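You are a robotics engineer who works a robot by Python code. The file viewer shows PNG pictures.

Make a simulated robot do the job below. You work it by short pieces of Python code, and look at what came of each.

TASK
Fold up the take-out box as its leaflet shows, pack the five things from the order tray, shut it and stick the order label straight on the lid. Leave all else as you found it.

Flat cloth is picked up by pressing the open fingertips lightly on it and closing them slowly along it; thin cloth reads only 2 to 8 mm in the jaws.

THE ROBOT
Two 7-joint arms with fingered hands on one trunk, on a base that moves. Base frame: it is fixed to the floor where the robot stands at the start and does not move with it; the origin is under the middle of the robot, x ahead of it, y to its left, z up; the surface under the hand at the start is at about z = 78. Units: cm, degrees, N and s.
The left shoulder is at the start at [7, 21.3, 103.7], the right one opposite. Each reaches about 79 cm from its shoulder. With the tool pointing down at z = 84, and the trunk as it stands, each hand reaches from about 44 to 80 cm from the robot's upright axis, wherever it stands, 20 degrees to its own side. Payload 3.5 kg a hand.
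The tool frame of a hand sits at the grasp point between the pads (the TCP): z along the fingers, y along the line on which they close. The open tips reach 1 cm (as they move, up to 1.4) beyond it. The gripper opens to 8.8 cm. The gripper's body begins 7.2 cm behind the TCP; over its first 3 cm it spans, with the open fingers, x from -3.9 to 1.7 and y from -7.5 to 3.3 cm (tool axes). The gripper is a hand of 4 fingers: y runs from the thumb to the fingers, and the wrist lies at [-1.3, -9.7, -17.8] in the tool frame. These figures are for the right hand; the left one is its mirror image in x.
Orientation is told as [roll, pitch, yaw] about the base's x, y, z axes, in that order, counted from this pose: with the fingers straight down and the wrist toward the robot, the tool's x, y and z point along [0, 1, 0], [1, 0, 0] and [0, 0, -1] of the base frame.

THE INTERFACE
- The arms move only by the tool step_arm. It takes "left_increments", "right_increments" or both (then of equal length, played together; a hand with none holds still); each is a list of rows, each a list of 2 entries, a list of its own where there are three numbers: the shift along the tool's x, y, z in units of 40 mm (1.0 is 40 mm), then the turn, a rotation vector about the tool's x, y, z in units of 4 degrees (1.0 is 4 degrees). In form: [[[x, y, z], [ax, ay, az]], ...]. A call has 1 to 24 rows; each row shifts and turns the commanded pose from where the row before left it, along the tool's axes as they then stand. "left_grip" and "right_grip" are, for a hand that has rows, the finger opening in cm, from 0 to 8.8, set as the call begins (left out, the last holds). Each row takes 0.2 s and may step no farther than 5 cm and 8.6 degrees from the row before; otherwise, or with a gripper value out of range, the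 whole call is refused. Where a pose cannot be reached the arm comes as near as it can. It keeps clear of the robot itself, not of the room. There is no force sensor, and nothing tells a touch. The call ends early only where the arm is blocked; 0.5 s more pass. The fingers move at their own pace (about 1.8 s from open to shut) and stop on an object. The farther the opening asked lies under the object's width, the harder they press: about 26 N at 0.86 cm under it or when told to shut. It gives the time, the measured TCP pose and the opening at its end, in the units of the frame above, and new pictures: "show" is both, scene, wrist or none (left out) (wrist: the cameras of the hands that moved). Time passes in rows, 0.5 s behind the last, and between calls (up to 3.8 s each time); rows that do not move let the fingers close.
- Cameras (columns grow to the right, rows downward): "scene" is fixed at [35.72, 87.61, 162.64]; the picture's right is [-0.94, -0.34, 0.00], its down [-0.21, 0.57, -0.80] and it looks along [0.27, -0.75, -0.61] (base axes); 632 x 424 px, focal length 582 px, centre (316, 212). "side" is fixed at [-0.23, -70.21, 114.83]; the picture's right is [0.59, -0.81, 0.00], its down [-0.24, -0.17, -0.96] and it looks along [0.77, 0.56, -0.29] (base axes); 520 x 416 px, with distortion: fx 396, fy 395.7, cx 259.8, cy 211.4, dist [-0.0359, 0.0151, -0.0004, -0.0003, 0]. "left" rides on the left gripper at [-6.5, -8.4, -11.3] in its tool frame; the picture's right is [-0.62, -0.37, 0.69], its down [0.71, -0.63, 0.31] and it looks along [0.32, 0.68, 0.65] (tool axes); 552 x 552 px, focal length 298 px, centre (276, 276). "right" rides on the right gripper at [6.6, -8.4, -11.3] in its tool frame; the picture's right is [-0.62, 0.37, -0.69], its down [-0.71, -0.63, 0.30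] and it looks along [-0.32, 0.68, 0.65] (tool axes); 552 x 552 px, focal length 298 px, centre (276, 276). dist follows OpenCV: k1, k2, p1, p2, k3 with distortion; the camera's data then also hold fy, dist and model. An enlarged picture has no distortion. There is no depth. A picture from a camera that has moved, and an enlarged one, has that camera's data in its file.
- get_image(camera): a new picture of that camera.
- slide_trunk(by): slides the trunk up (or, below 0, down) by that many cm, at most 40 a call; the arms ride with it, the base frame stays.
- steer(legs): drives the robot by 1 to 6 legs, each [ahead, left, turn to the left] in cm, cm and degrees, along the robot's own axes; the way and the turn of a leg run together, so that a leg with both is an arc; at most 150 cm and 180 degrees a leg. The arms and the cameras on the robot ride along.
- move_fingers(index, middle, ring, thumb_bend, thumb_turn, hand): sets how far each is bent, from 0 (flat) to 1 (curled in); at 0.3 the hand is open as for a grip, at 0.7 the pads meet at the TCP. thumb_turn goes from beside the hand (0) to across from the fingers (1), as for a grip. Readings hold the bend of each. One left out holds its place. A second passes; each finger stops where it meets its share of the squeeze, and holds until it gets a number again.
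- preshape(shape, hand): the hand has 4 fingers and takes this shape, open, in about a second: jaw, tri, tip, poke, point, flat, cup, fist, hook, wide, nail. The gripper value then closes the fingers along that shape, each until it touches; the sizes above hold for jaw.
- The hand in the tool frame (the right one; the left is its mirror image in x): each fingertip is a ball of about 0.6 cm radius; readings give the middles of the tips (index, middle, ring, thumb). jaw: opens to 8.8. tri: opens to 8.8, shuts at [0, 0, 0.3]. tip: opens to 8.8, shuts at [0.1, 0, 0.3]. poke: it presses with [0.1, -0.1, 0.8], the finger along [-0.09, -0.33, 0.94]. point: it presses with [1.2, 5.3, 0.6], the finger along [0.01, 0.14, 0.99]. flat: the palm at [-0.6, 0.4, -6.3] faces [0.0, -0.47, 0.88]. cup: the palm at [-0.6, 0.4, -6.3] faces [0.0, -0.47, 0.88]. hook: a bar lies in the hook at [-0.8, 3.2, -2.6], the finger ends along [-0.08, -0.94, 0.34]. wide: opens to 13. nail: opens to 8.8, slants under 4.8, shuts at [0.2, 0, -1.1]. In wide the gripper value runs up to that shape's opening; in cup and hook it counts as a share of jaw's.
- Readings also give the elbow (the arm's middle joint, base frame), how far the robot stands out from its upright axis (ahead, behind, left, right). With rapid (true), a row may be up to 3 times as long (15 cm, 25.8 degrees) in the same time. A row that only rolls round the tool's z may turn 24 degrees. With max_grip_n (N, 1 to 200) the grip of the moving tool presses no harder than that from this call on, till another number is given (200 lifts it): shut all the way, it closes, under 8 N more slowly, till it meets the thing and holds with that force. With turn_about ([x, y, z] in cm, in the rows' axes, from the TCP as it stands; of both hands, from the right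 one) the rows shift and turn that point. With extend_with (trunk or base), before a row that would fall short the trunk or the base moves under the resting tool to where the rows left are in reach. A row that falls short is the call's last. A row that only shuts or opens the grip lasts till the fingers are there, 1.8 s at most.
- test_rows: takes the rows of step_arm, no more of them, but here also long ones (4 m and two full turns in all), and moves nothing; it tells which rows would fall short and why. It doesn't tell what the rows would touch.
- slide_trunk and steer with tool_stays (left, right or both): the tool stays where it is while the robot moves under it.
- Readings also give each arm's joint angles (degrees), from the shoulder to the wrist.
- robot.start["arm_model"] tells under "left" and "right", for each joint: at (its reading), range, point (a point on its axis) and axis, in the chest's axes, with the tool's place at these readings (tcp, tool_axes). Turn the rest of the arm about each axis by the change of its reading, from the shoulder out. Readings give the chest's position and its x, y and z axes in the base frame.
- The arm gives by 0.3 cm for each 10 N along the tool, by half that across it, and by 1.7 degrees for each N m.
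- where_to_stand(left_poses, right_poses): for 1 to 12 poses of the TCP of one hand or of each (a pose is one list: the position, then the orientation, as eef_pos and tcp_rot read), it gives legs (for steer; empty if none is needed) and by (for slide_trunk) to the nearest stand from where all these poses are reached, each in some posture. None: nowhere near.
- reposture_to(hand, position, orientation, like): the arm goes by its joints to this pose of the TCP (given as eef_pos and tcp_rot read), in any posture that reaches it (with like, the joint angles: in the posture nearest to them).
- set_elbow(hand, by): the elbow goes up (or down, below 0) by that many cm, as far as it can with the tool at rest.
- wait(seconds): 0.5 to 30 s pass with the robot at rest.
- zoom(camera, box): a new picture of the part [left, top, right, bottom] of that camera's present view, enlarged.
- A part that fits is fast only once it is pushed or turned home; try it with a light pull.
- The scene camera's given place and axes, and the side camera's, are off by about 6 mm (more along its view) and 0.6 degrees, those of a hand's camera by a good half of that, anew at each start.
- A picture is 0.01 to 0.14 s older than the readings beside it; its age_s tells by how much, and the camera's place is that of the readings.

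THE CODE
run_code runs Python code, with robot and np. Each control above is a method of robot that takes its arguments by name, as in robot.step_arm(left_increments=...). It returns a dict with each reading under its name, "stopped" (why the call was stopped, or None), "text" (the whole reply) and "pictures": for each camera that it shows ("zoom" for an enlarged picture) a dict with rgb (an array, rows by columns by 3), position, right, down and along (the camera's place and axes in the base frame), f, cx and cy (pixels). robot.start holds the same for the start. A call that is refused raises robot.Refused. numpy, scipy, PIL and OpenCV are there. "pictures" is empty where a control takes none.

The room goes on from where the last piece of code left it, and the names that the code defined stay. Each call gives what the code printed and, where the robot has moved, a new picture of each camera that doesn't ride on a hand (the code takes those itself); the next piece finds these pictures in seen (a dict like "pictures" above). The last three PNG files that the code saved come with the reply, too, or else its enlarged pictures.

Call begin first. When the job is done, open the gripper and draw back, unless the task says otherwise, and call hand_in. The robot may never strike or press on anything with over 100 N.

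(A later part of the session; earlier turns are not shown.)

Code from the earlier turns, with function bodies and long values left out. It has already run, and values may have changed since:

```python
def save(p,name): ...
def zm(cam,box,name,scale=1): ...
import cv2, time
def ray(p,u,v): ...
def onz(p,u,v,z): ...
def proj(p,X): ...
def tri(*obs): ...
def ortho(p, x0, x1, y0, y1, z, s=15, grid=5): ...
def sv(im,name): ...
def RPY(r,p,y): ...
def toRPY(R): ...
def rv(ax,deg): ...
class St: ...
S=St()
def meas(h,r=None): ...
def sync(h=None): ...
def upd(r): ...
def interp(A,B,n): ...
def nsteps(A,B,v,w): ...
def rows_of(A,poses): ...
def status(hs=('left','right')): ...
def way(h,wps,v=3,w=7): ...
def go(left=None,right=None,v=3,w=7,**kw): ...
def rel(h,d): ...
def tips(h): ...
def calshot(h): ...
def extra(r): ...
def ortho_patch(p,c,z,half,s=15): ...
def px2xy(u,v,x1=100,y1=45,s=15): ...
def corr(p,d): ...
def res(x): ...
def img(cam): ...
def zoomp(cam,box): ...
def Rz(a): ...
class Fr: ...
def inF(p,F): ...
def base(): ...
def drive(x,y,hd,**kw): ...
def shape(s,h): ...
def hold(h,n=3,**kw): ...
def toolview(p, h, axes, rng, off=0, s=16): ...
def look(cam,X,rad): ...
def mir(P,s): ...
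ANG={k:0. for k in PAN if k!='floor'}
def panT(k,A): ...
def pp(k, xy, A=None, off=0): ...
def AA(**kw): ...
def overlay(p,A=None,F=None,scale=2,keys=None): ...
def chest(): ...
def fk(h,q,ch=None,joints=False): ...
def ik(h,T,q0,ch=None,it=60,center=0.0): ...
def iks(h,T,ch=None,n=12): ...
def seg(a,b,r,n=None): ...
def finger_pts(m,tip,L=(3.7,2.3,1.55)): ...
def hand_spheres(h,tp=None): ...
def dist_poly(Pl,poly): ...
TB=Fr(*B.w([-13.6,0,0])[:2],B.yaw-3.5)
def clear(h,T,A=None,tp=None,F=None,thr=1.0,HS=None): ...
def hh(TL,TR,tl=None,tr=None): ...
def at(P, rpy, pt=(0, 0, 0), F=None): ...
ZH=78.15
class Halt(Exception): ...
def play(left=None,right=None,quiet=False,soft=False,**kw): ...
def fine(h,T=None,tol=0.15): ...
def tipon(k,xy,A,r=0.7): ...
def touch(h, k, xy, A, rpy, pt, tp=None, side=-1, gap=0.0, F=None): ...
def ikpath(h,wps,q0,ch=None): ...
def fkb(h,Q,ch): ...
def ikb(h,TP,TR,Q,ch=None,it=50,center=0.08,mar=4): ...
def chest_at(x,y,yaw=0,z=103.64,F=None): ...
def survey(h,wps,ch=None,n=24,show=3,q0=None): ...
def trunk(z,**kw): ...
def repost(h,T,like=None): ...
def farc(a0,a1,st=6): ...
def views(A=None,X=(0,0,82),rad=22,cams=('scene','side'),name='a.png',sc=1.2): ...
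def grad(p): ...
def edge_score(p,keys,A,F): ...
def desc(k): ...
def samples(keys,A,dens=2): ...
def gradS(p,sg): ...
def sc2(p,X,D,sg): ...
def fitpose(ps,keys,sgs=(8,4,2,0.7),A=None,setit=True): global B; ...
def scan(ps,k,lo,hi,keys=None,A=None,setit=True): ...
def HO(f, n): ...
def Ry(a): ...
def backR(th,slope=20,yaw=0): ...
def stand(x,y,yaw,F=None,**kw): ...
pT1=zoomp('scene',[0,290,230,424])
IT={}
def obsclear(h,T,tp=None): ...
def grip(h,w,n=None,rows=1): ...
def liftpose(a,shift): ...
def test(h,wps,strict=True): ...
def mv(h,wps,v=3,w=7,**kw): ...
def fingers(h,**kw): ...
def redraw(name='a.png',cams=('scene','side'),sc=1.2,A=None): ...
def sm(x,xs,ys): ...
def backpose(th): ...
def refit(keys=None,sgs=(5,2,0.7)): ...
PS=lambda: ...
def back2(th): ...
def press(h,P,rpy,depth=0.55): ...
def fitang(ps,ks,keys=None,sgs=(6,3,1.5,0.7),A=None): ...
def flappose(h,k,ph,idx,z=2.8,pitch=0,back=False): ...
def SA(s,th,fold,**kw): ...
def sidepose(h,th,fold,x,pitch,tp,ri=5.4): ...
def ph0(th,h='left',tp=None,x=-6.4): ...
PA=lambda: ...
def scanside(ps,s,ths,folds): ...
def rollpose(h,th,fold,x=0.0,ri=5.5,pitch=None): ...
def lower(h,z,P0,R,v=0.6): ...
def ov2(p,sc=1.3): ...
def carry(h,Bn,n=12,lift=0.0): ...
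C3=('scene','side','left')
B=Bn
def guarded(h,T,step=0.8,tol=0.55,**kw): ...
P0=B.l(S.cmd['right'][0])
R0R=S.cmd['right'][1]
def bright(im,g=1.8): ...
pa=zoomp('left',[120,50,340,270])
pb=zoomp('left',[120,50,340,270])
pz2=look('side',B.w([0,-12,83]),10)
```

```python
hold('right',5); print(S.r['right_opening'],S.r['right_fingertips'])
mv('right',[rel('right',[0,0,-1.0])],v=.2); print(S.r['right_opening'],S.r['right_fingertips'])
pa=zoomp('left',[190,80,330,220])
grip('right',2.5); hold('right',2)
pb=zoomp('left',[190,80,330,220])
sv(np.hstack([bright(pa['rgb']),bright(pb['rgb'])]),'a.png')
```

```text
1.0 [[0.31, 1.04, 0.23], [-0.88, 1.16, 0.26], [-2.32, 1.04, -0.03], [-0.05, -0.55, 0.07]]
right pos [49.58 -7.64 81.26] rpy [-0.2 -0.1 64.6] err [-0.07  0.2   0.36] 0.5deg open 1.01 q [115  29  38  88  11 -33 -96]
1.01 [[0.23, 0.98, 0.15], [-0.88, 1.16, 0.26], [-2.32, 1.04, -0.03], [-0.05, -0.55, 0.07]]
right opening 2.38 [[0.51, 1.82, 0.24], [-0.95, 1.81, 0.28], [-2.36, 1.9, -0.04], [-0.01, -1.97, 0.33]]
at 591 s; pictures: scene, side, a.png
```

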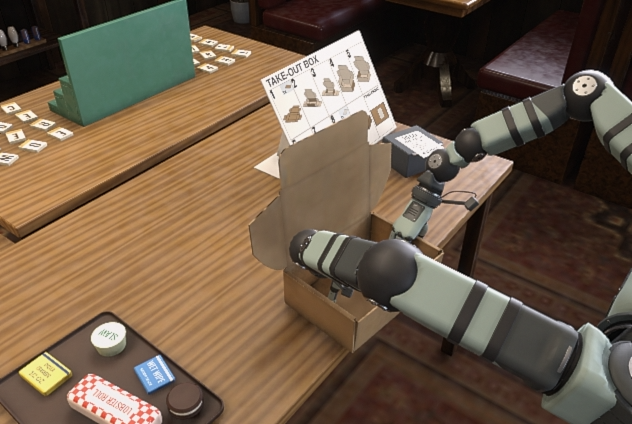

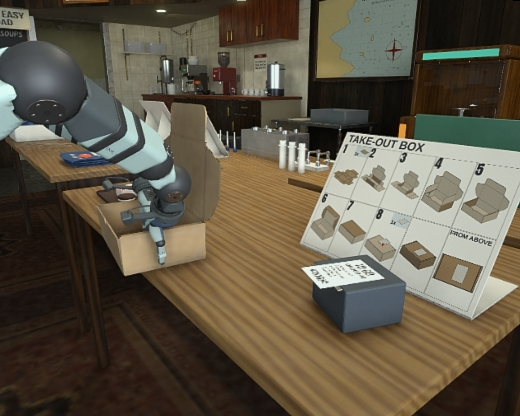

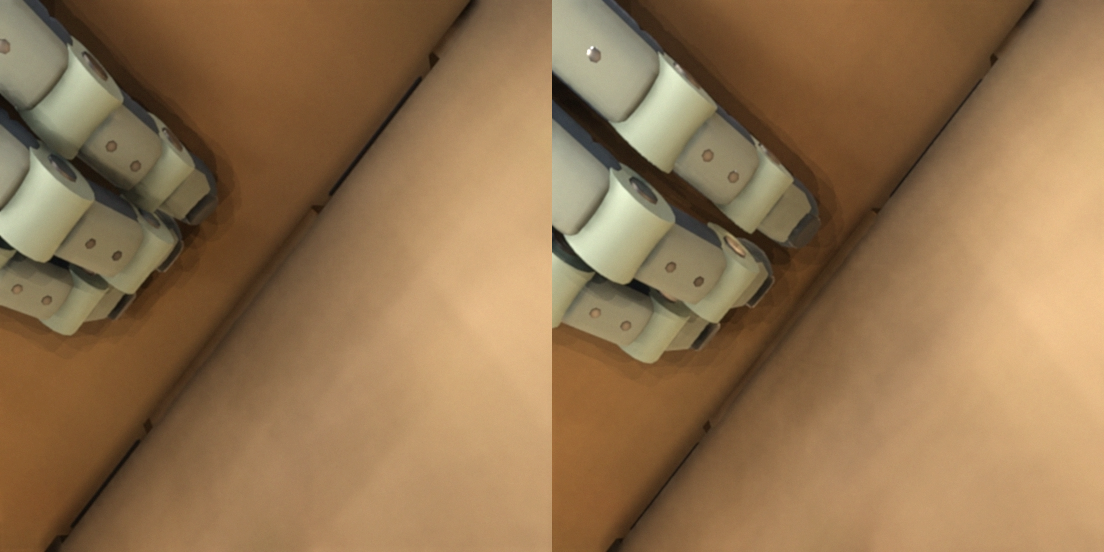

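```python
ANG.update(SA('R',90,180))
grip('right',5); mv('right',[rel('right',[0,0,2.5])],v=1)
go(left=rel('left',[0,0,2]),v=1,quiet=True); mv('left',[at([0,3.8,92],(0,0,-88))])
mv('left',[at([0,13,91],(0,0,-90))],left_grip=5); fine('left')
views(None,(0,0,85),24,cams=C3,sc=0.9); ALLK=['floor','front','back','lid','tuck','wL','wR','oL','iL','oR','iR']; fitpose(PS(),ALLK,sgs=(5,2,.7))
guarded('left',at([0,13,83.5],(0,0,-90)),step=1.2); mv('right',[at([0,-13,83.5],(0,0,90))],v=1); fine('right')
play(left=[S.cmd['left']],right=[S.cmd['right']],left_grip=0,right_grip=0,max_grip_n=10,quiet=True); hold('left',3)
Bn=Fr(*TB.w([13,1,0])[:2],TB.yaw)
cl,cr=carry('left',Bn,16,lift=0.3),carry('right',Bn,16,lift=0.3); test('left',cl); test('right',cr)
play(left=cl,right=cr); B=Bn
play(left=[S.cmd['left']],right=[S.cmd['right']],left_grip=5,right_grip=5,quiet=True); hold('left',3)
go(left=rel('left',[0,0,10]),right=rel('right',[0,0,10]),v=1.5)
go(left=at([-6,24,97],(0,0,-70)),right=at([-6,-24,97],(0,0,70)))
C4=('scene','side','left','right')
views(None,(0,0,88),24,cams=('scene','side'),sc=1.2); fitpose(PS(),ALLK,sgs=(10,5,2,.7)); scan(PS(),'front',70,100,keys=['front']); scan(PS(),'back',70,100,keys=['back','lid','tuck','wL','wR']); redraw(); print('box in table frame',TB.l(B.o),B.yaw-TB.yaw)
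sv(np.hstack([img('left')['rgb'],img('right')['rgb']]),'b.png')
```

```text
right opening 4.94 [[0.49, 2.99, 0.4], [-0.92, 3.12, 0.24], [-2.35, 3.11, -0.04], [-0.05, -3.19, 0.32]]
right pos [49.64 -7.57 83.33] rpy [ 0.   0.1 64.4] err [-0.01  0.27 -0.07] 0.3deg open 5.0 q [118  29  38  89  12 -35 -95]
left pos [57.95  6.96 91.96] rpy [   0.     0.5 -111.5] err [ 0.46 -0.21 -0.04] 0.6deg open 8.02 q [123  15  37  72   4 -54 -87]
left pos [61.61 15.33 91.16] rpy [   0.     0.1 -113.8] err [ 0.39 -0.25  0.16] 0.1deg open 4.74 q [123  22  30  69   0 -62 -94]
pose shift [0.17 0.22] yaw -0.28 -> [56.2   3.83] -24.16 score 706
left pos [61.24 15.81 83.25] rpy [  -0.2    0.2 -114.3] err [-0.29  0.12 -0.25] 0.3deg open 4.92 q [114  22  27  70  -4 -56 -98]
right pos [50.91 -7.82 83.16] rpy [ 0.3  0.  66. ] err [ 0.03  0.21 -0.34] 0.3deg open 5.0 q [117  27  38  85  11 -38 -95]
left pos [67.09 13.92 83.41] rpy [   0.1   -0.2 -107.2] err [ 0.02  0.14 -0.09] 0.5deg open 0.75 q [104  17  32  47  -4 -64 -92]
right pos [ 59.63 -10.99  83.71] rpy [-0.4  0.1 73.2] err [0.06 0.13 0.21] 0.4deg open 0.3 q [101  11  38  38   5 -68 -98]
left pos [66.97 13.9  93.42] rpy [   0.1   -0.2 -107.1] err [-0.1   0.12 -0.08] 0.4deg open 4.91 q [115  17  33  47  -2 -72 -87]
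right pos [ 59.46 -10.95  93.86] rpy [-0.4  0.2 73.2] err [-0.11  0.17  0.36] 0.4deg open 4.99 q [111  11  37  39   6 -75 -93]
left pos [64.51 26.27 97.08] rpy [  0.   -0.1 -86.8] err [0.01 0.23 0.08] 0.1deg open 4.95 q [139  37  24  79  12 -55 -87]
right pos [ 50.55 -19.96  97.67] rpy [-0.5  0.1 53.1] err [-0.1  -0.04  0.67] 0.5deg open 5.01 q [133  34  34  74  22 -56 -94]
pose shift [ 0.13 -0.06] yaw -0.12 -> [63.42  1.23] -16.89 score 861
front = 87.5 score 113 (next 75 at 93, median 62)
back = 86.0 score 278 (next 100 at 80.5, median 95)
box in table frame [13.13  0.94  0.  ] -0.11880586569384022
at 621 s; pictures: scene, side, a.png, b.png
```

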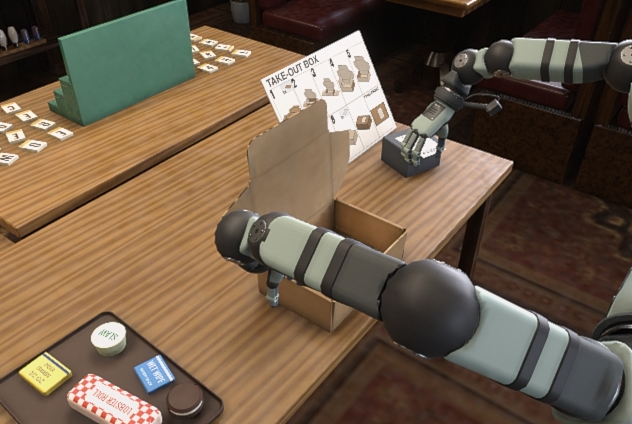

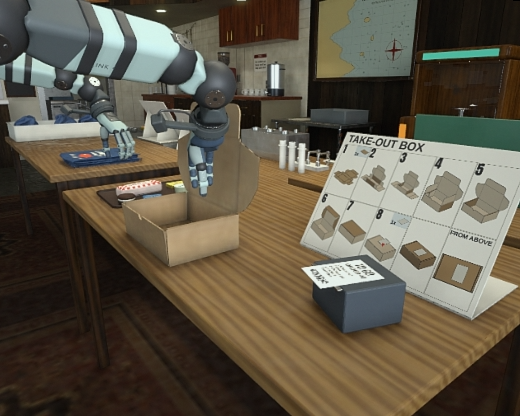

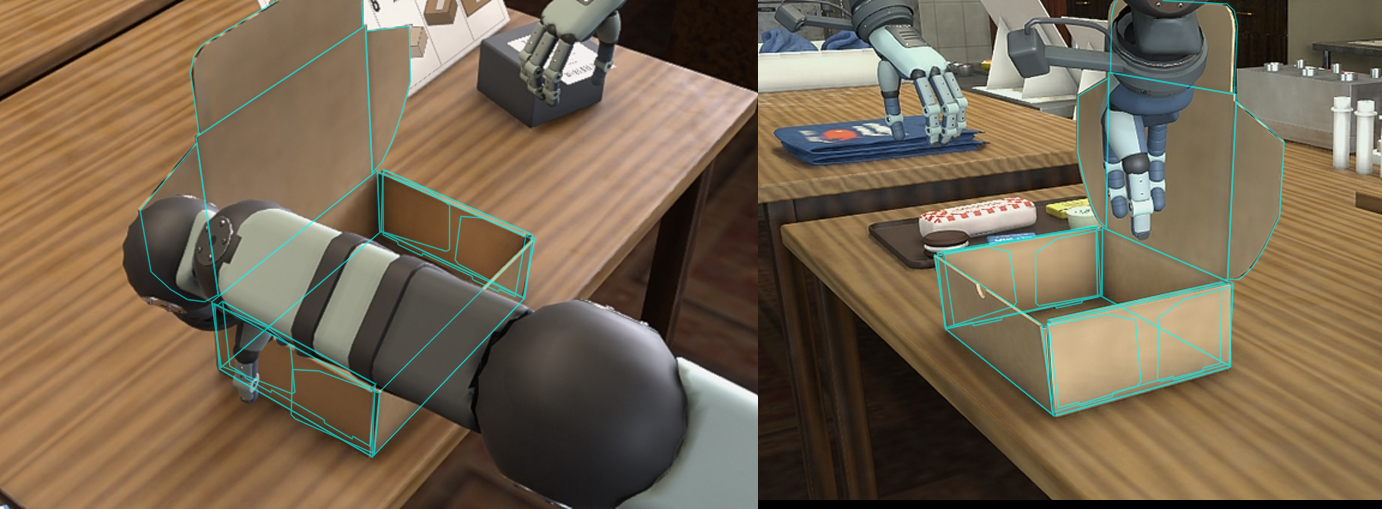

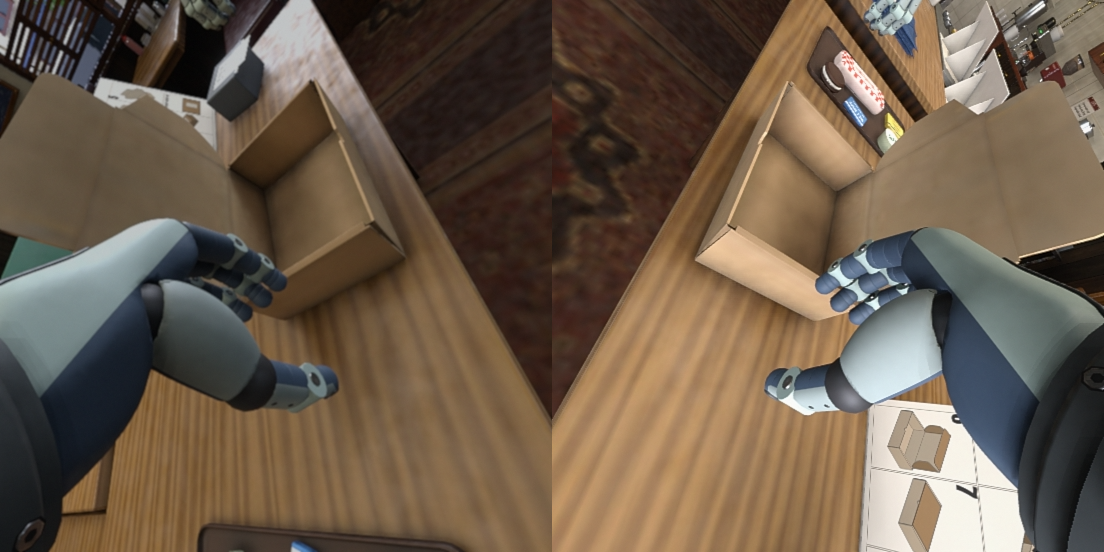

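```python
sync()
go(right=at([-22,-34,104],(0,0,30)),left=at([-8,26,100],(0,0,-50)))
stand(-44,22,0)
print(B.l(meas('right')[0]),B.l(meas('left')[0]))
TP=[]
for P,rpy in [([12,56,99],(0,15,-45)),([4,50,97],(0,10,-5)),([22,58,100],(0,15,-15))]:
    try:
        mv('left',[at(P,rpy)]); hold('left',3); TP.append(img('left'))
    except Halt: pass
sv(np.hstack([p['rgb'] for p in TP]),'a.png')
```

```text
left pos [63.1  28.33 99.92] rpy [ -0.1  -0.1 -67. ] err [-0.22 -0.1  -0.08] 0.2deg open 4.95 q [151  42  22  91  21 -42 -74]
right pos [ 32.4  -24.92 103.86] rpy [-0.1 -0.3 13.2] err [-0.09 -0.01 -0.14] 0.3deg open 5.01 q [171  71  42 112  71 -27 -77]
base [ 27.46  34.53 -17.1 ] None []
[ -1.8  -11.69 103.8 ] [10.59 48.45 99.83]
left pos [90.78 51.36 99.03] rpy [ -0.2  15.1 -62. ] err [-0.39  0.03  0.03] 0.2deg open 4.95 q [144  30  12  73  25 -56 -79]
left pos [81.74 48.09 96.93] rpy [  0.1   9.9 -21.7] err [-0.04  0.18 -0.07] 0.2deg open 4.95 q [162  40  19 113  42 -18 -34]
left pos [101.46  50.3   99.75] rpy [ -0.2  15.1 -32. ] err [ 0.14 -0.04 -0.25] 0.2deg open 4.95 q [116  18  10  23  20 -72 -50]
at 635 s; pictures: scene, side, a.png
```

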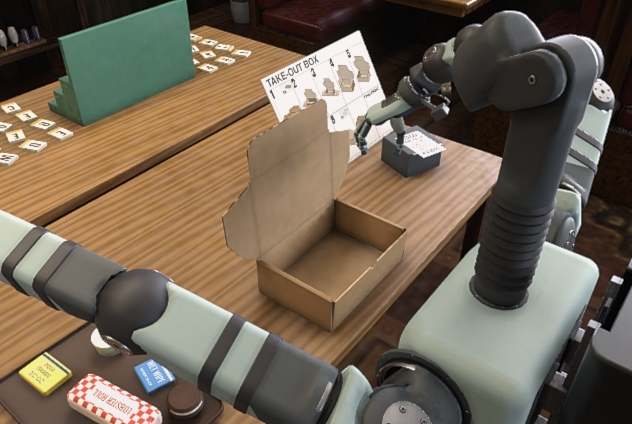

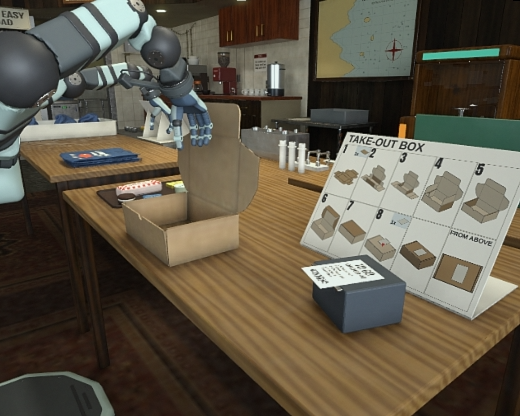

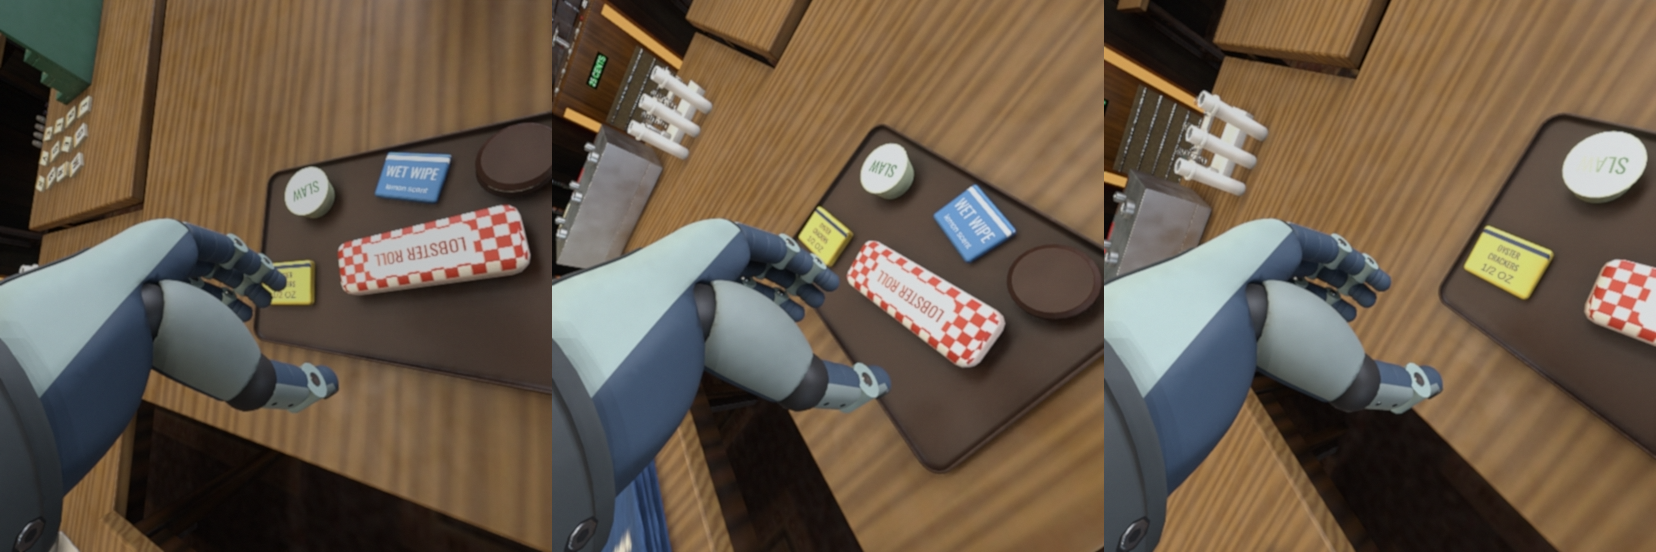

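```python
mv('right',[at([-14,-24,104],(0,0,0))])
def tops(ps,z,rng,s=18): return np.hstack([ortho(inF(p,B),*rng,z,s=s,grid=2) for p in ps])
rng=(-4,36,32,62)
sv(tops([TP[0],TP[1],pT1],79.3,rng,s=17),'a.png'); sv(tops([TP[0],TP[2],pT1],81.3,rng,s=17),'b.png')
for k in IT: print(k,B.l(IT[k]))
```

```text
right hand would fall short: row 1 (row 1: joint 1, 5 at its end (1 is at the shoulder); short by 13.9 cm and 26.0 degrees; another posture of the arm reaches the last pose; with extend_with the robot looks for a place from which the rows are in reach)
Traceback (most recent call last):
  File "code83", line 2, in <module>
    mv('right',[at([-14,-24,104],(0,0,0))])
    ~~^^^^^^^^^^^^^^^^^^^^^^^^^^^^^^^^^^^^^
  File "code36", line 12, in mv
    test(h,wps); return play(**{h:way(h,wps,v,w)},**kw)
    ~~~~^^^^^^^
  File "code36", line 9, in test
    if strict: raise Halt('out of reach')
               ^^^^^^^^^^^^^^^^^^^^^^^^^^
Halt: out of reach
at 635 s; pictures: scene, side
```

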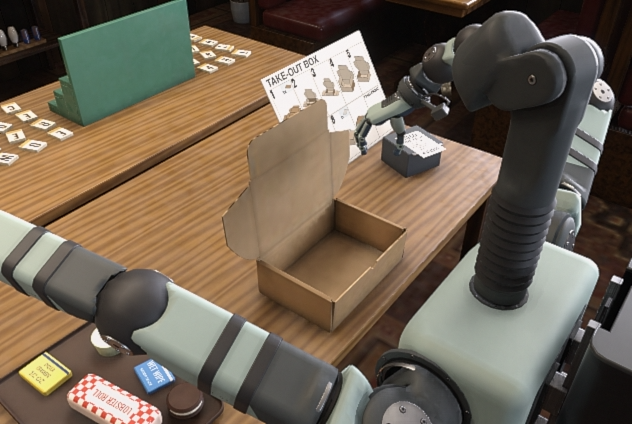

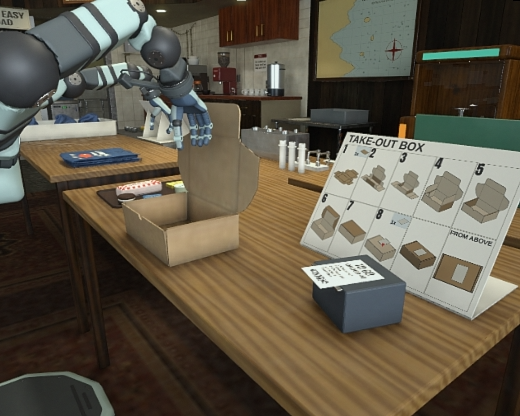

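```python
for T in [at([-12,-32,100],(0,0,20)),at([-12,-32,100],(0,0,-20)),at([-16,-36,100],(0,0,0)),at([-10,-30,100],(0,0,30))]:
    if test('right',[T],False): mv('right',[T]); break
def tops(ps,z,rng,s=18): return np.hstack([ortho(inF(p,B),*rng,z,s=s,grid=2) for p in ps])
rng=(-4,36,32,62)
sv(tops([TP[0],TP[1],pT1],79.3,rng,s=17),'a.png'); sv(tops([TP[0],TP[2],pT1],81.3,rng,s=17),'b.png')
for k in IT: print(k,B.l(IT[k]))
```

```text
right hand would fall short: row 1 (row 1: joint 1, 5 at its end (1 is at the shoulder); short by 18.4 cm and 9.0 degrees; another posture of the arm reaches the last pose; with extend_with the robot looks for a place from which the rows are in reach)
right hand would fall short: row 1 (row 1: joint 1, 5 at its end (1 is at the shoulder); short by 19.0 cm and 42.0 degrees; another posture of the arm reaches the last pose; with extend_with the robot looks for a place from which the rows are in reach)
right hand would fall short: row 1 (row 1: joint 1, 5 at its end (1 is at the shoulder); short by 24.2 cm and 27.0 degrees; another posture of the arm reaches the last pose; with extend_with the robot looks for a place from which the rows are in reach)
right hand would fall short: row 1 (row 1: joint 1, 5 at its end (1 is at the shoulder); short by 15.4 cm and 1.0 degrees; another posture of the arm reaches the last pose; with extend_with the robot looks for a place from which the rows are in reach)
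slaw [21.23 40.61 81.17]
wipe [ 9.61 40.35 79.06]
pie [ 0.93 41.01 80.7 ]
roll [ 8.51 49.06 81.88]
crack [24.48 51.77 79.53]
at 635 s; pictures: scene, side, a.png, b.png
```

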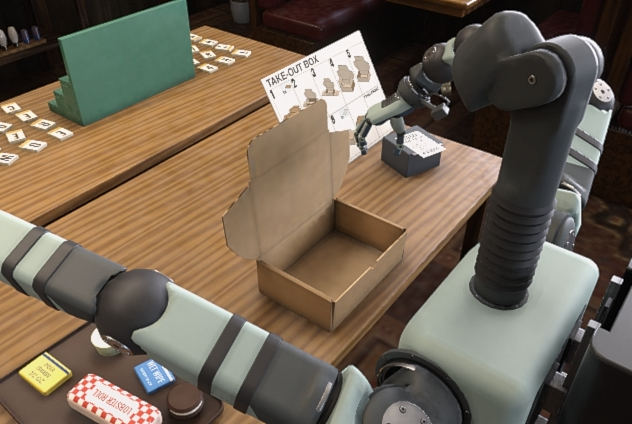

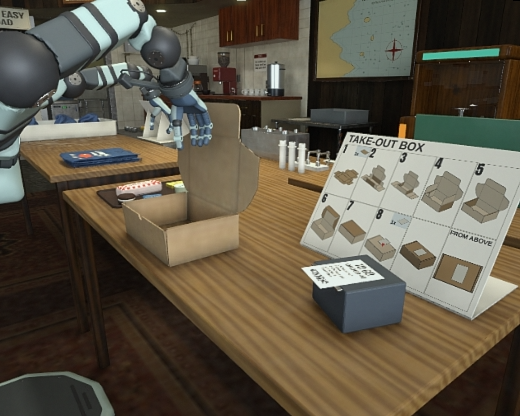

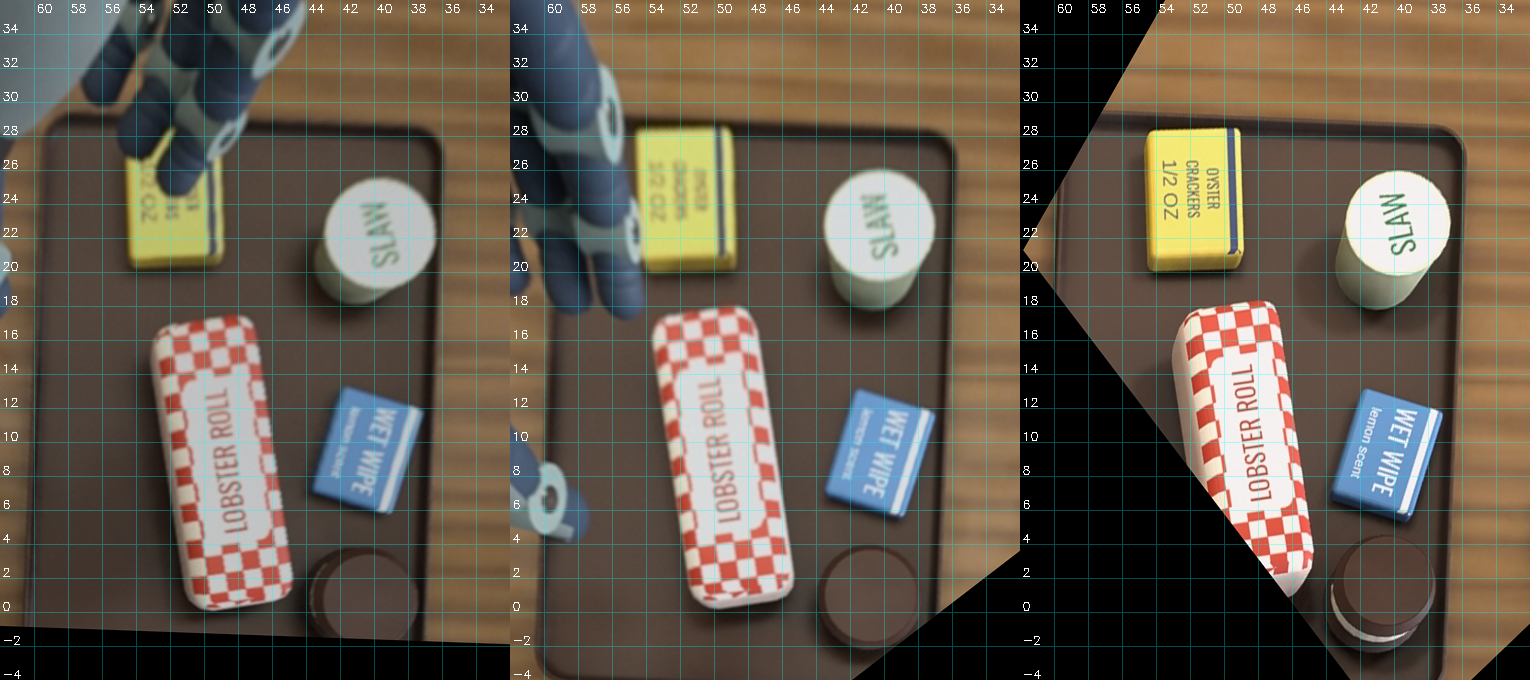

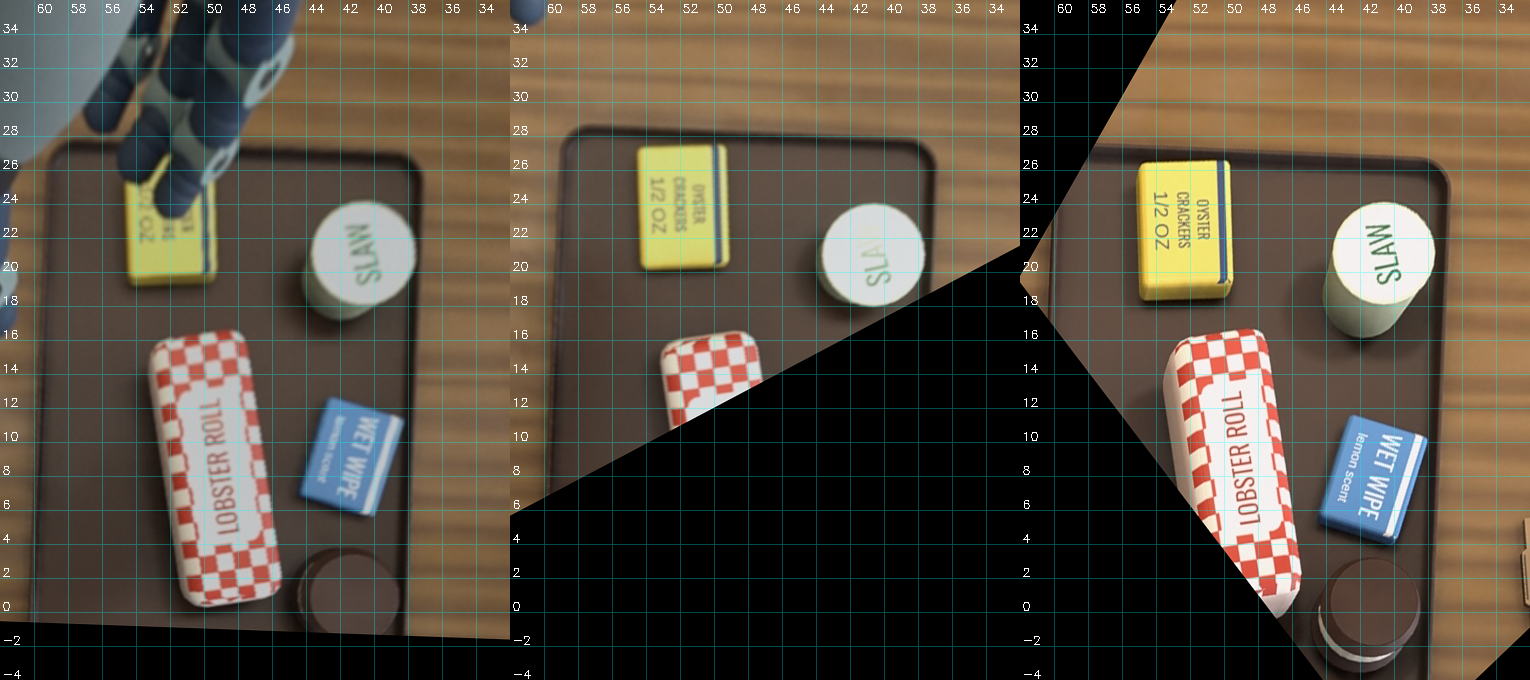

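```python
print(B.l(S.r['right_elbow']),S.r['right_joint angles'])
r=upd(robot.set_elbow(hand='right',by=12)); print(extra(r),B.l(S.r['right_elbow'])); status(['right'])
for T in [at([-12,-32,100],(0,0,20)),at([-10,-30,100],(0,0,30)),at([-10,-30,100],(0,0,0))]:
    if test('right',[T],False): mv('right',[T]); break
```

```text
[-33.61 -27.17 117.04] [171.0, 71.2, 41.9, 112.0, 71.5, -27.1, -77.1]
['right hand out of reach, approached as far as the arm can: row 1'] [-33.61 -27.17 117.04]
right pos [ 58.24  -9.43 103.76] rpy [ 0.   0.  14.7] err [-0.07  0.   -0.04] 0.0deg open 5.01 q [171  71  42 112  72 -27 -77]
right hand would fall short: row 1 (row 1: joint 1, 5 at its end (1 is at the shoulder); short by 18.4 cm and 9.0 degrees; another posture of the arm reaches the last pose; with extend_with the robot looks for a place from which the rows are in reach)
right hand would fall short: row 1 (row 1: joint 1, 5 at its end (1 is at the shoulder); short by 15.4 cm and 1.0 degrees; another posture of the arm reaches the last pose; with extend_with the robot looks for a place from which the rows are in reach)
right hand would fall short: row 1 (row 1: joint 1, 5 at its end (1 is at the shoulder); short by 15.9 cm and 25.0 degrees; another posture of the arm reaches the last pose; with extend_with the robot looks for a place from which the rows are in reach)
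at 635 s; pictures: scene, side
```

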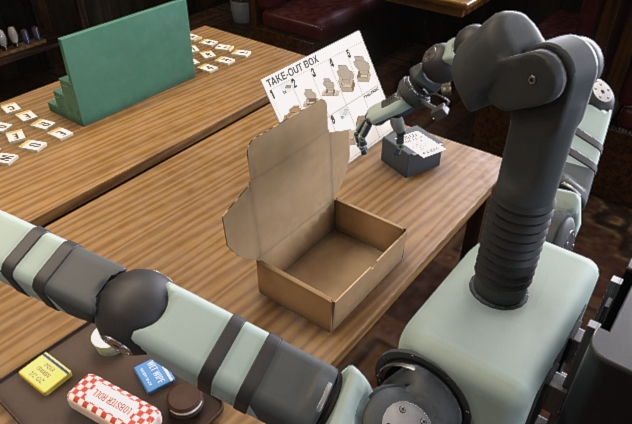

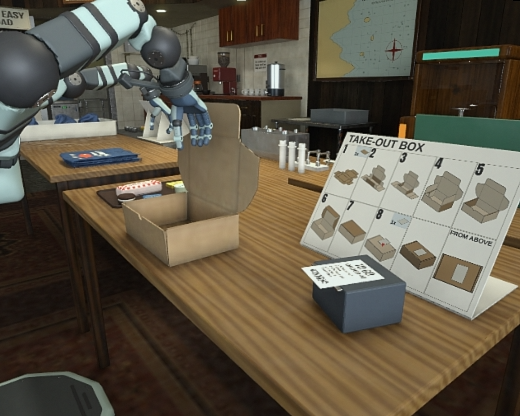

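```python
def jpath(h,q1,n=12):
    q0=np.array(S.r[h+'_joint angles']); P0,R0_=fk(h,q0); d=S.cmd[h][0]-P0
    return [(lambda P,R:(P+d,R))(*fk(h,q0+(np.array(q1)-q0)*t)) for t in np.linspace(0,1,n+1)[1:]]
jp=jpath('right',[140,95,25,90,10,-45,-100])
for T in jp[1::2]: print(B.l(T[0]),toRPY(B.R.T@T[1]),clear('right',T,thr=4),obsclear('right',T))
print(test('right',jp,False))
```

```text
[  0.45 -10.87 101.49] [ 6.38 -6.1  35.7 ] {} (32.4, 'label')
[  2.4  -10.93  99.15] [ 11.14 -13.    37.69] {('middle', 'lid'): 3.57, ('ring', 'lid'): 2.83, ('ring_tip', 'lid'): 3.69, ('middle', 'tuck'): 3.68, ('ring', 'tuck'): 2.93, ('ring', 'wR'): 3.04, ('ring_tip', 'wR'): 3.9} (29.5, 'label')
[  3.93 -11.88  96.58] [ 14.23 -20.04  37.92] {('index', 'lid'): 3.38, ('index_tip', 'lid'): 3.9, ('middle', 'lid'): 2.14, ('middle_tip', 'lid'): 2.82, ('ring', 'lid'): 1.34, ('ring_tip', 'lid'): 2.02, ('middle', 'tuck'): 3.46, ('ring', 'tuck'): 2.97, ('palm', 'wR'): 3.13, ('index', 'wR'): 4.0, ('middle', 'wR'): 2.4, ('middle_tip', 'wR'): 3.14, ('ring', 'wR'): 1.39, ('ring_tip', 'wR'): 2.06} (25.2, 'label')
[  4.86 -13.64  93.68] [ 15.7  -26.67  36.92] {('index', 'lid'): 2.43, ('index_tip', 'lid'): 2.84, ('middle', 'lid'): 1.18, ('middle_tip', 'lid'): 1.76, ('ring', 'lid'): 1.0, ('ring_tip', 'lid'): 1.44, ('palm', 'wR'): 2.42, ('index', 'wR'): 2.51, ('index_tip', 'wR'): 2.92, ('middle', 'wR'): 1.17, ('middle_tip', 'wR'): 1.74, ('ring', 'wR'): 0.38, ('ring_tip', 'wR'): 0.94} (19.9, 'label')
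[  5.   -16.07  90.4 ] [ 15.49 -32.51  35.35] {('index', 'lid'): 2.83, ('index_tip', 'lid'): 2.99, ('middle', 'lid'): 2.6, ('middle_tip', 'lid'): 2.9, ('ring', 'lid'): 3.38, ('ring_tip', 'lid'): 3.49, ('thumb_tip', 'bR'): 3.72, ('palm', 'wR'): 2.76, ('index', 'wR'): 2.25, ('index_tip', 'wR'): 2.52, ('middle', 'wR'): 0.98, ('middle_tip', 'wR'): 1.43, ('ring', 'wR'): 0.22, ('ring_tip', 'wR'): 0.65, ('thumb_tip', 'oR'): 3.81, ('thumb_tip', 'tR'): 3.81} (14.7, 'label')
[  4.16 -18.97  86.81] [ 13.41 -37.3   33.96] {('index', 'bR'): 3.93, ('index_tip', 'bR'): 3.58, ('index', 'wR'): 3.02, ('index_tip', 'wR'): 3.27, ('middle', 'wR'): 2.0, ('middle_tip', 'wR'): 2.72, ('ring', 'wR'): 1.95, ('ring_tip', 'wR'): 2.81, ('index', 'oR'): 3.8, ('index_tip', 'oR'): 3.49, ('index', 'tR'): 3.8, ('index_tip', 'tR'): 3.49} (10.5, 'label')
True
at 635 s; pictures: scene, side
```

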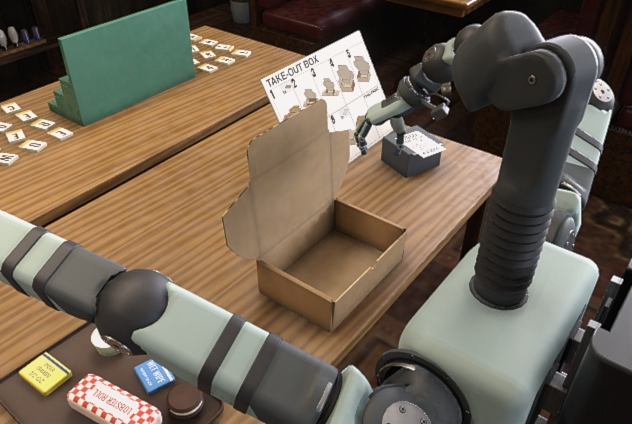

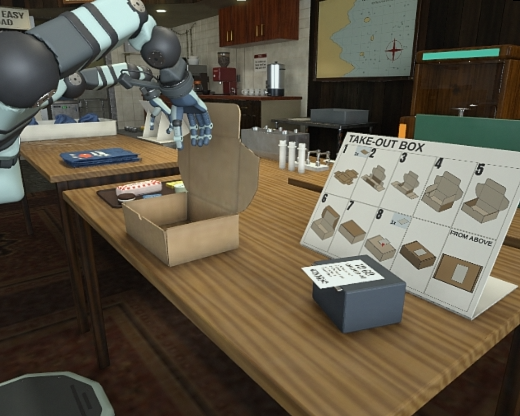

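```python
for T in [at([-14,-28,100],(0,0,70)),at([-12,-26,100],(0,0,80)),at([-10,-24,102],(0,0,70)),at([-16,-26,100],(0,-15,80))]:
    if test('right',[T],False): mv('right',[T]); break
def pickcheck(name,P,rpy,w):
    tp=np.array([[-0.5,w/2+.6,.3],[0.9,w/2+.6,.3],[2.3,w/2+.6,0],[0,-w/2-.6,.25]]); return tp
for nm,Ts in [('roll',[at([8.4,49.3,80.3],(0,0,-81.8)),at([3.2,-3,80.2],(0,0,0))]),('slaw',[at([21.1,40.7,80],(0,0,-40)),at([-3.5,-6,80],(0,0,-60))]),('crack',[at([24.4,51.8,79.2],(0,0,-88.5)),at([3.2,7.8,79.2],(0,0,-90))])]:
    for c in [(-44,22,0,106.6),(-40,22,-10,106.6),(-38,25,-20,104)]:
        print(nm,c); survey('left',Ts,chest_at(*c),show=1)
```

```text
right hand would fall short: row 1 (row 1: joint 1, 5 at its end (1 is at the shoulder); short by 15.9 cm and 29.0 degrees; another posture of the arm reaches the last pose; with extend_with the robot looks for a place from which the rows are in reach)
right hand would fall short: row 1 (row 1: joint 1, 5 at its end (1 is at the shoulder); short by 12.7 cm and 34.0 degrees; another posture of the arm reaches the last pose; with extend_with the robot looks for a place from which the rows are in reach)
right hand would fall short: row 1 (row 1: joint 1, 5 at its end (1 is at the shoulder); short by 9.8 cm and 25.0 degrees; another posture of the arm reaches the last pose; with extend_with the robot looks for a place from which the rows are in reach)
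right hand would fall short: row 1 (row 1: joint 1, 5 at its end (1 is at the shoulder); short by 15.9 cm and 39.0 degrees; another posture of the arm reaches the last pose; with extend_with the robot looks for a place from which the rows are in reach)
roll (-44, 22, 0, 106.6)
err 4.7 marg 5 [ 102   50   62   76   48  -41 -135] [  47  -18  113   77    9   89 -101] elbow [-16.  65. 110.] [-16.  32.  89.] [0.  4.7]
roll (-40, 22, -10, 106.6)
err 3.3 marg 4 [128  27 -33  96 -55 -32 -85] [ 93 -19  82  72  80  30   8] elbow [ -5.  53. 121.] [ -5.  25. 108.] [0.  3.3]
roll (-38, 25, -20, 104)
err 2.5 marg 4 [138  27 -51 112 -59 -28 -91] [106 -19  72  76  80  13  24] elbow [ -2.  51. 122.] [ -3.  23. 111.] [0.  2.5]
slaw (-44, 22, 0, 106.6)
err 2.6 marg 5 [110   2 -16  62 -41 -14 -22] [ 73 -18 103  67  61  32 -83] elbow [ -8.  45. 114.] [-11.  31.  99.] [0.  2.6]
slaw (-40, 22, -10, 106.6)
err 0.0 marg 11 [ 83  59  93  88  50   2 -93] [ 86 -12  89  84  60  29 -53] elbow [ -8.  62. 105.] [ -3.  28. 105.] 
slaw (-38, 25, -20, 104)
err 0.0 marg 16 [ 85  76  95 105  54   6 -84] [ 92  -7  88  89  66  28 -39] elbow [ -5.  66. 103.] [  1.  27. 105.] 
crack (-44, 22, 0, 106.6)
err 4.6 marg 16 [  89   21   37   18    2  -75 -110] [104  -4  54  76  17 -22 -82] elbow [ -9.  53. 104.] [ -8.  39. 112.] [4.6 0. ]
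crack (-40, 22, -10, 106.6)
err 0.0 marg 22 [  91   37   34   24    0  -81 -110] [111   9  48  99  12  -8 -75] elbow [ -2.  54. 104.] [ -1.  40. 116.] 
crack (-38, 25, -20, 104)
err 0.0 marg 35 [ 116   58   31   59   36  -62 -136] [109  23  61 109  28   0 -74] elbow [ -0.  60. 109.] [  5.  42. 112.]
at 635 s; pictures: scene, side
```

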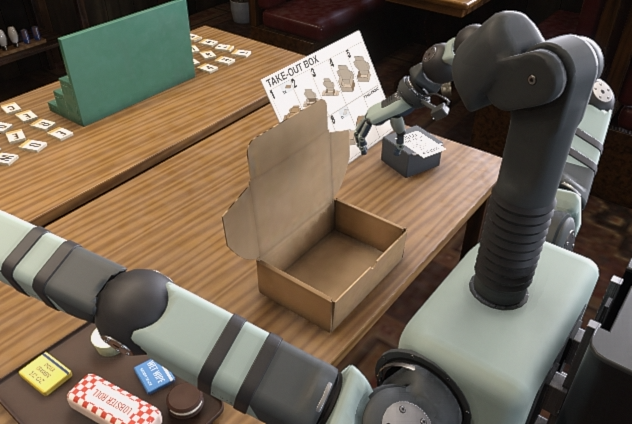

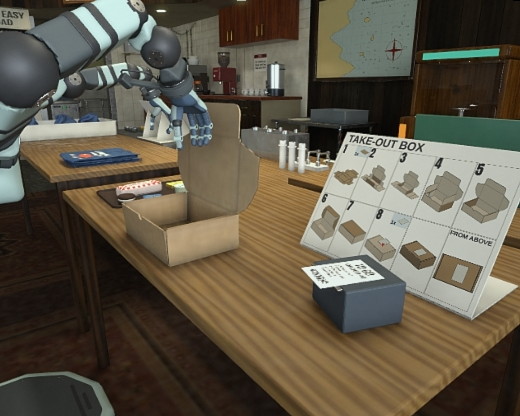

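```python
mv('left',[at([10,46,101],(0,0,-50))])
stand(-70,22,0)
def robF(): b=base(); return Fr(b[0],b[1],b[2])
qp=[155,5,-55,112,-35,-22,-30]; P,R=fk('right',qp); print(robF().l(P),toRPY(robF().R.T@R))
repost('right',at([34,-46,102],(0,0,0),F=robF()),qp)
for c in [(-44,12,-10,106.6),(-42,14,-15,106.6),(-44,14,-20,106.6)]:
    print(c); ch=chest_at(*c); F=Fr(*B.w([c[0],c[1],0])[:2],B.yaw+c[2]); print('right hand at',B.l(F.w([34,-46,102])))
    survey('left',[at([8.4,49.3,80.3],(0,0,-81.8)),at([0,20,95],(0,0,-40)),at([3.2,-3,80.2],(0,0,0))],ch,show=1)
    survey('left',[at([21.1,40.7,80],(0,0,-40)),at([0,20,95],(0,0,-60)),at([-3.5,-6,80],(0,0,-70))],ch,show=1)
    survey('left',[at([24.4,51.8,79.2],(0,0,-88.5))],ch,show=1)
```

```text
left pos [ 86.45  42.47 101.04] rpy [ -0.1   0.1 -66.9] err [0.09 0.13 0.04] 0.1deg open 4.95 q [151  42  27  92  26 -41 -74]
base [  3.73  42.22 -17.  ] None []
[ 39.39 -45.84  96.  ] [-6.57 12.26 -1.42]
right pos [ 22.77 -11.77 101.98] rpy [ -0.1  -0.1 -16.9] err [-0.03 -0.06 -0.02] 0.2deg open 5.01 q [164   4 -75 119 -57 -24 -35]
(-44, 12, -10, 106.6)
right hand at [-18.5  -39.21 102.  ]
err 0.0 marg 6 [ 128   63   18   72   30  -57 -136] [113 -17  58  88  67  10  24] elbow [-16.  55. 113.] [ -9.  17. 116.] 
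err 0.0 marg 16 [  88   59   86   65   50  -15 -109] [ 90  11  83 101  50  19 -66] elbow [-12.  52. 106.] [ -4.  30. 106.] 
err 5.7 marg 24 [  94   43   32   26   11  -77 -126] [  94   43   32   26   11  -77 -126] elbow [ -7.  47. 106.] [ -7.  47. 106.] [5.7]
(-42, 14, -15, 106.6)
right hand at [-21.06 -39.23 102.  ]
err 4.3 marg 6 [ 146   55  -26   87  -16  -53 -108] [116 -17  55  93  67   8  33] elbow [-13.  54. 118.] [ -8.  16. 117.] [0.  4.3 0. ]
err 0.1 marg 8 [  89   71   85   80   48  -10 -102] [ 83  13  92 105  60  26 -62] elbow [-11.  56. 106.] [ -0.  29. 103.] 
err 2.8 marg 22 [  93   48   32   24    9  -82 -125] [  93   48   32   24    9  -82 -125] elbow [ -4.  48. 105.] [ -4.  48. 105.] [2.8]
(-44, 14, -20, 106.6)
right hand at [-27.78 -40.85 102.  ]
err 1.6 marg 4 [ 136   85   33   73   70  -42 -160] [109  -6  61  93  76  15  29] elbow [-15.  58. 108.] [ -6.  17. 115.] [0.  1.6 0. ]
err 0.0 marg 8 [  82   76   94   77   51  -10 -106] [ 84  20  91 107  58  26 -63] elbow [-11.  55. 105.] [ -0.  29. 104.] 
err 3.5 marg 22 [  92   56   29   24  -12  -81 -108] [  92   56   29   24  -12  -81 -108] elbow [ -5.  48. 105.] [ -5.  48. 105.] [3.5]
at 645 s; pictures: scene, side
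```

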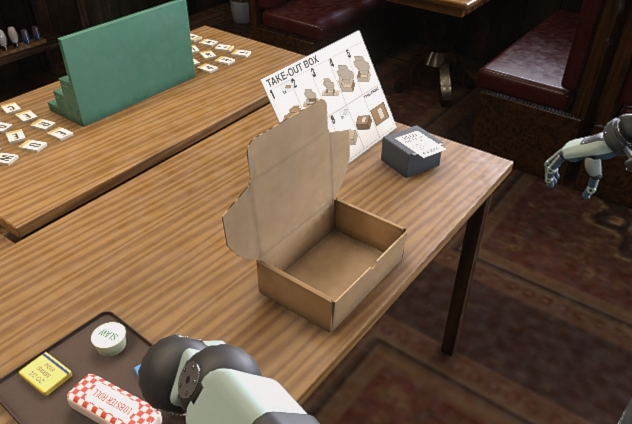

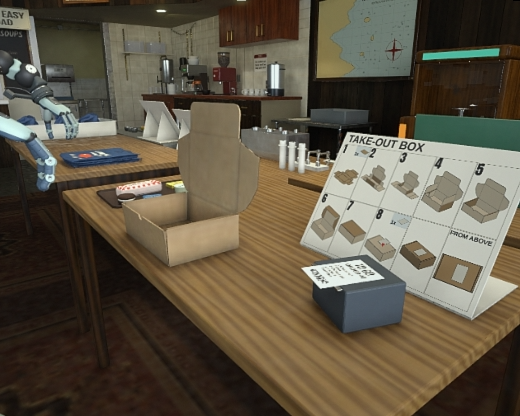

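```python
stand(-46,22,0)
shape('tri','left'); grip('left',7.2); print(S.r['left_fingertips'])
def above(h,P,rpy,pt=(0.2,0,0),z=86):
    T=at([P[0],P[1],z],rpy,pt); mv(h,[T]); fine(h); return T
WIPE=(9.45,40.5); 
above('left',WIPE,(0,0,-15),z=84)
guarded('left',at([*WIPE,80.3],(0,0,-15),(0.2,0,0)),step=1.0)
print(B.l(tips('left')))
p=img('left'); sv(np.hstack([cv2.resize(p['rgb'],None,fx=1.3,fy=1.3),np.pad(ortho(inF(p,B),0,20,32,50,79.1,s=30,grid=2),((0,718-600),(0,0),(0,0)))]),'a.png')
```

```text
base [ 25.26  36.18 -16.9 ] None []
left opening 7.28 [[-0.69, 4.21, 0.46], [0.75, 4.21, 0.23], [2.09, -0.6, -4.63], [0.04, -4.35, 0.25]]
[[-0.69, 4.21, 0.46], [0.75, 4.21, 0.23], [2.09, -0.6, -4.63], [0.04, -4.35, 0.25]]
left pos [84.44 37.07 84.14] rpy [  0.2   0.1 -32.1] err [0.31 0.   0.14] 0.3deg open 7.28 q [127  32  34 105  27   7 -37]
left pos [84.14 37.01 80.01] rpy [ -0.1   0.  -31.7] err [ 0.01 -0.06 -0.29] 0.2deg open 7.28 q [122  32  33 104  23  12 -38]
[[13.32 38.51 79.55]
 [13.69 39.9  79.78]
 [ 9.39 42.44 84.64]
 [ 5.23 41.41 79.76]]
at 657 s; pictures: scene, side, a.png
```

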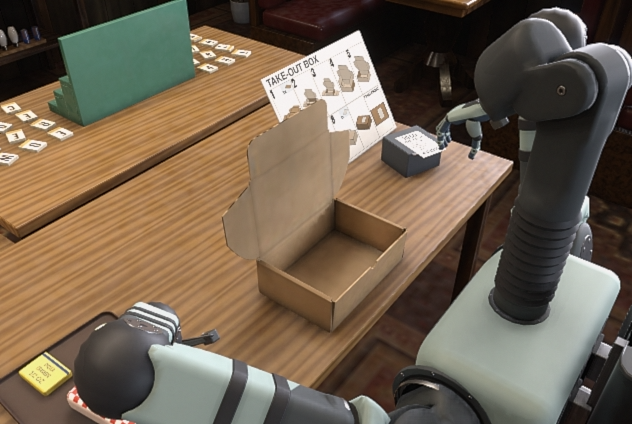

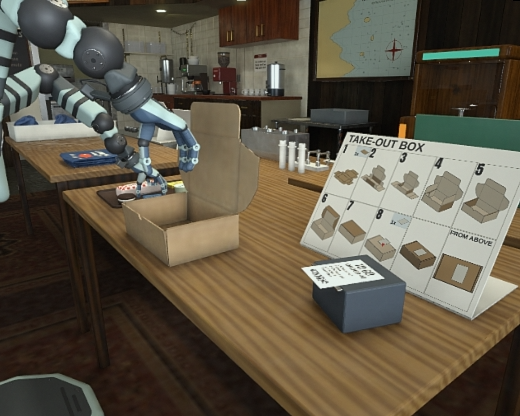

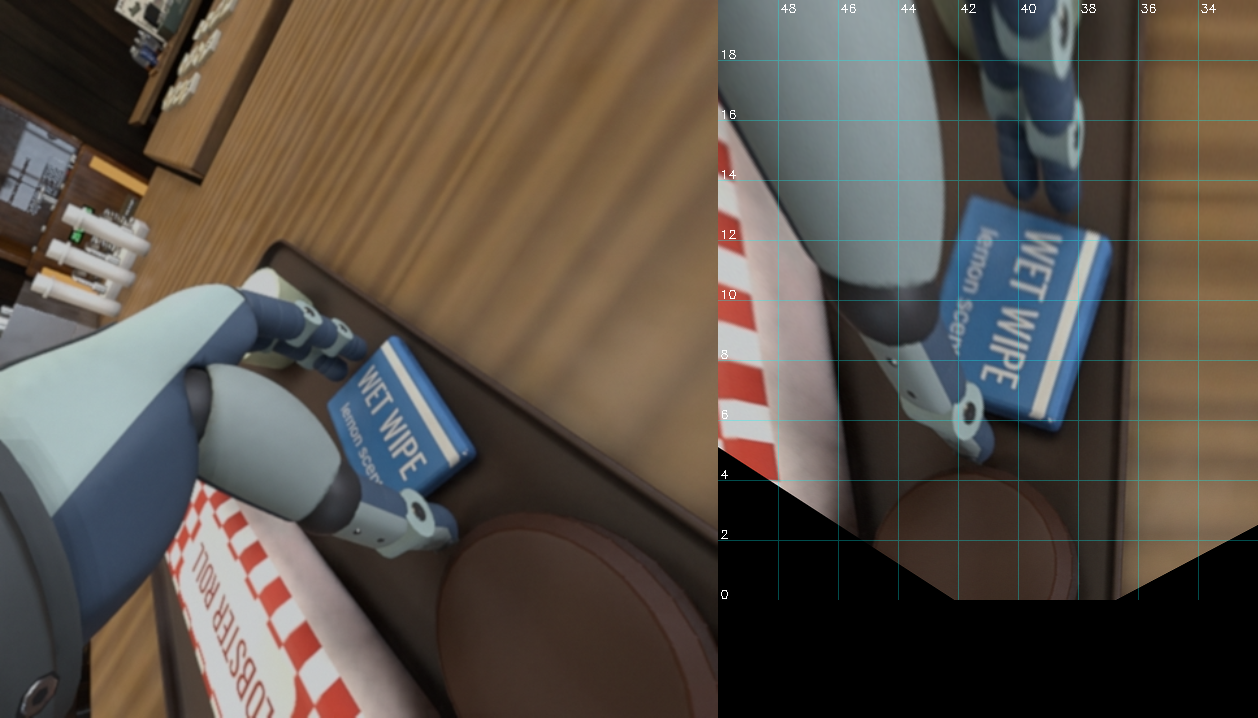

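```python
mv('left',[rel('left',B.R@[0.15,0,0])],quiet=True)
for i in range(5):
    go(left=rel('left',[0,0,-0.2]),quiet=True); print('%.2f'%S.cmd['left'][0][2],meas('left')[0][2],S.r['left_tcp_rot'],tips('left')[[0,1,3],2])
```

```text
80.10 80.05 [0.0, -0.1, -31.7] [79.6  79.83 79.79]
79.90 79.76 [0.0, -0.1, -31.7] [79.31 79.54 79.5 ]
79.70 79.4 [0.0, -0.1, -31.7] [78.95 79.18 79.14]
79.50 79.34 [0.0, -0.2, -31.7] [78.89 79.12 79.07]
79.30 79.3 [-0.1, -0.6, -31.5] [78.89 79.09 79.  ]
at 660 s; pictures: scene, side
```

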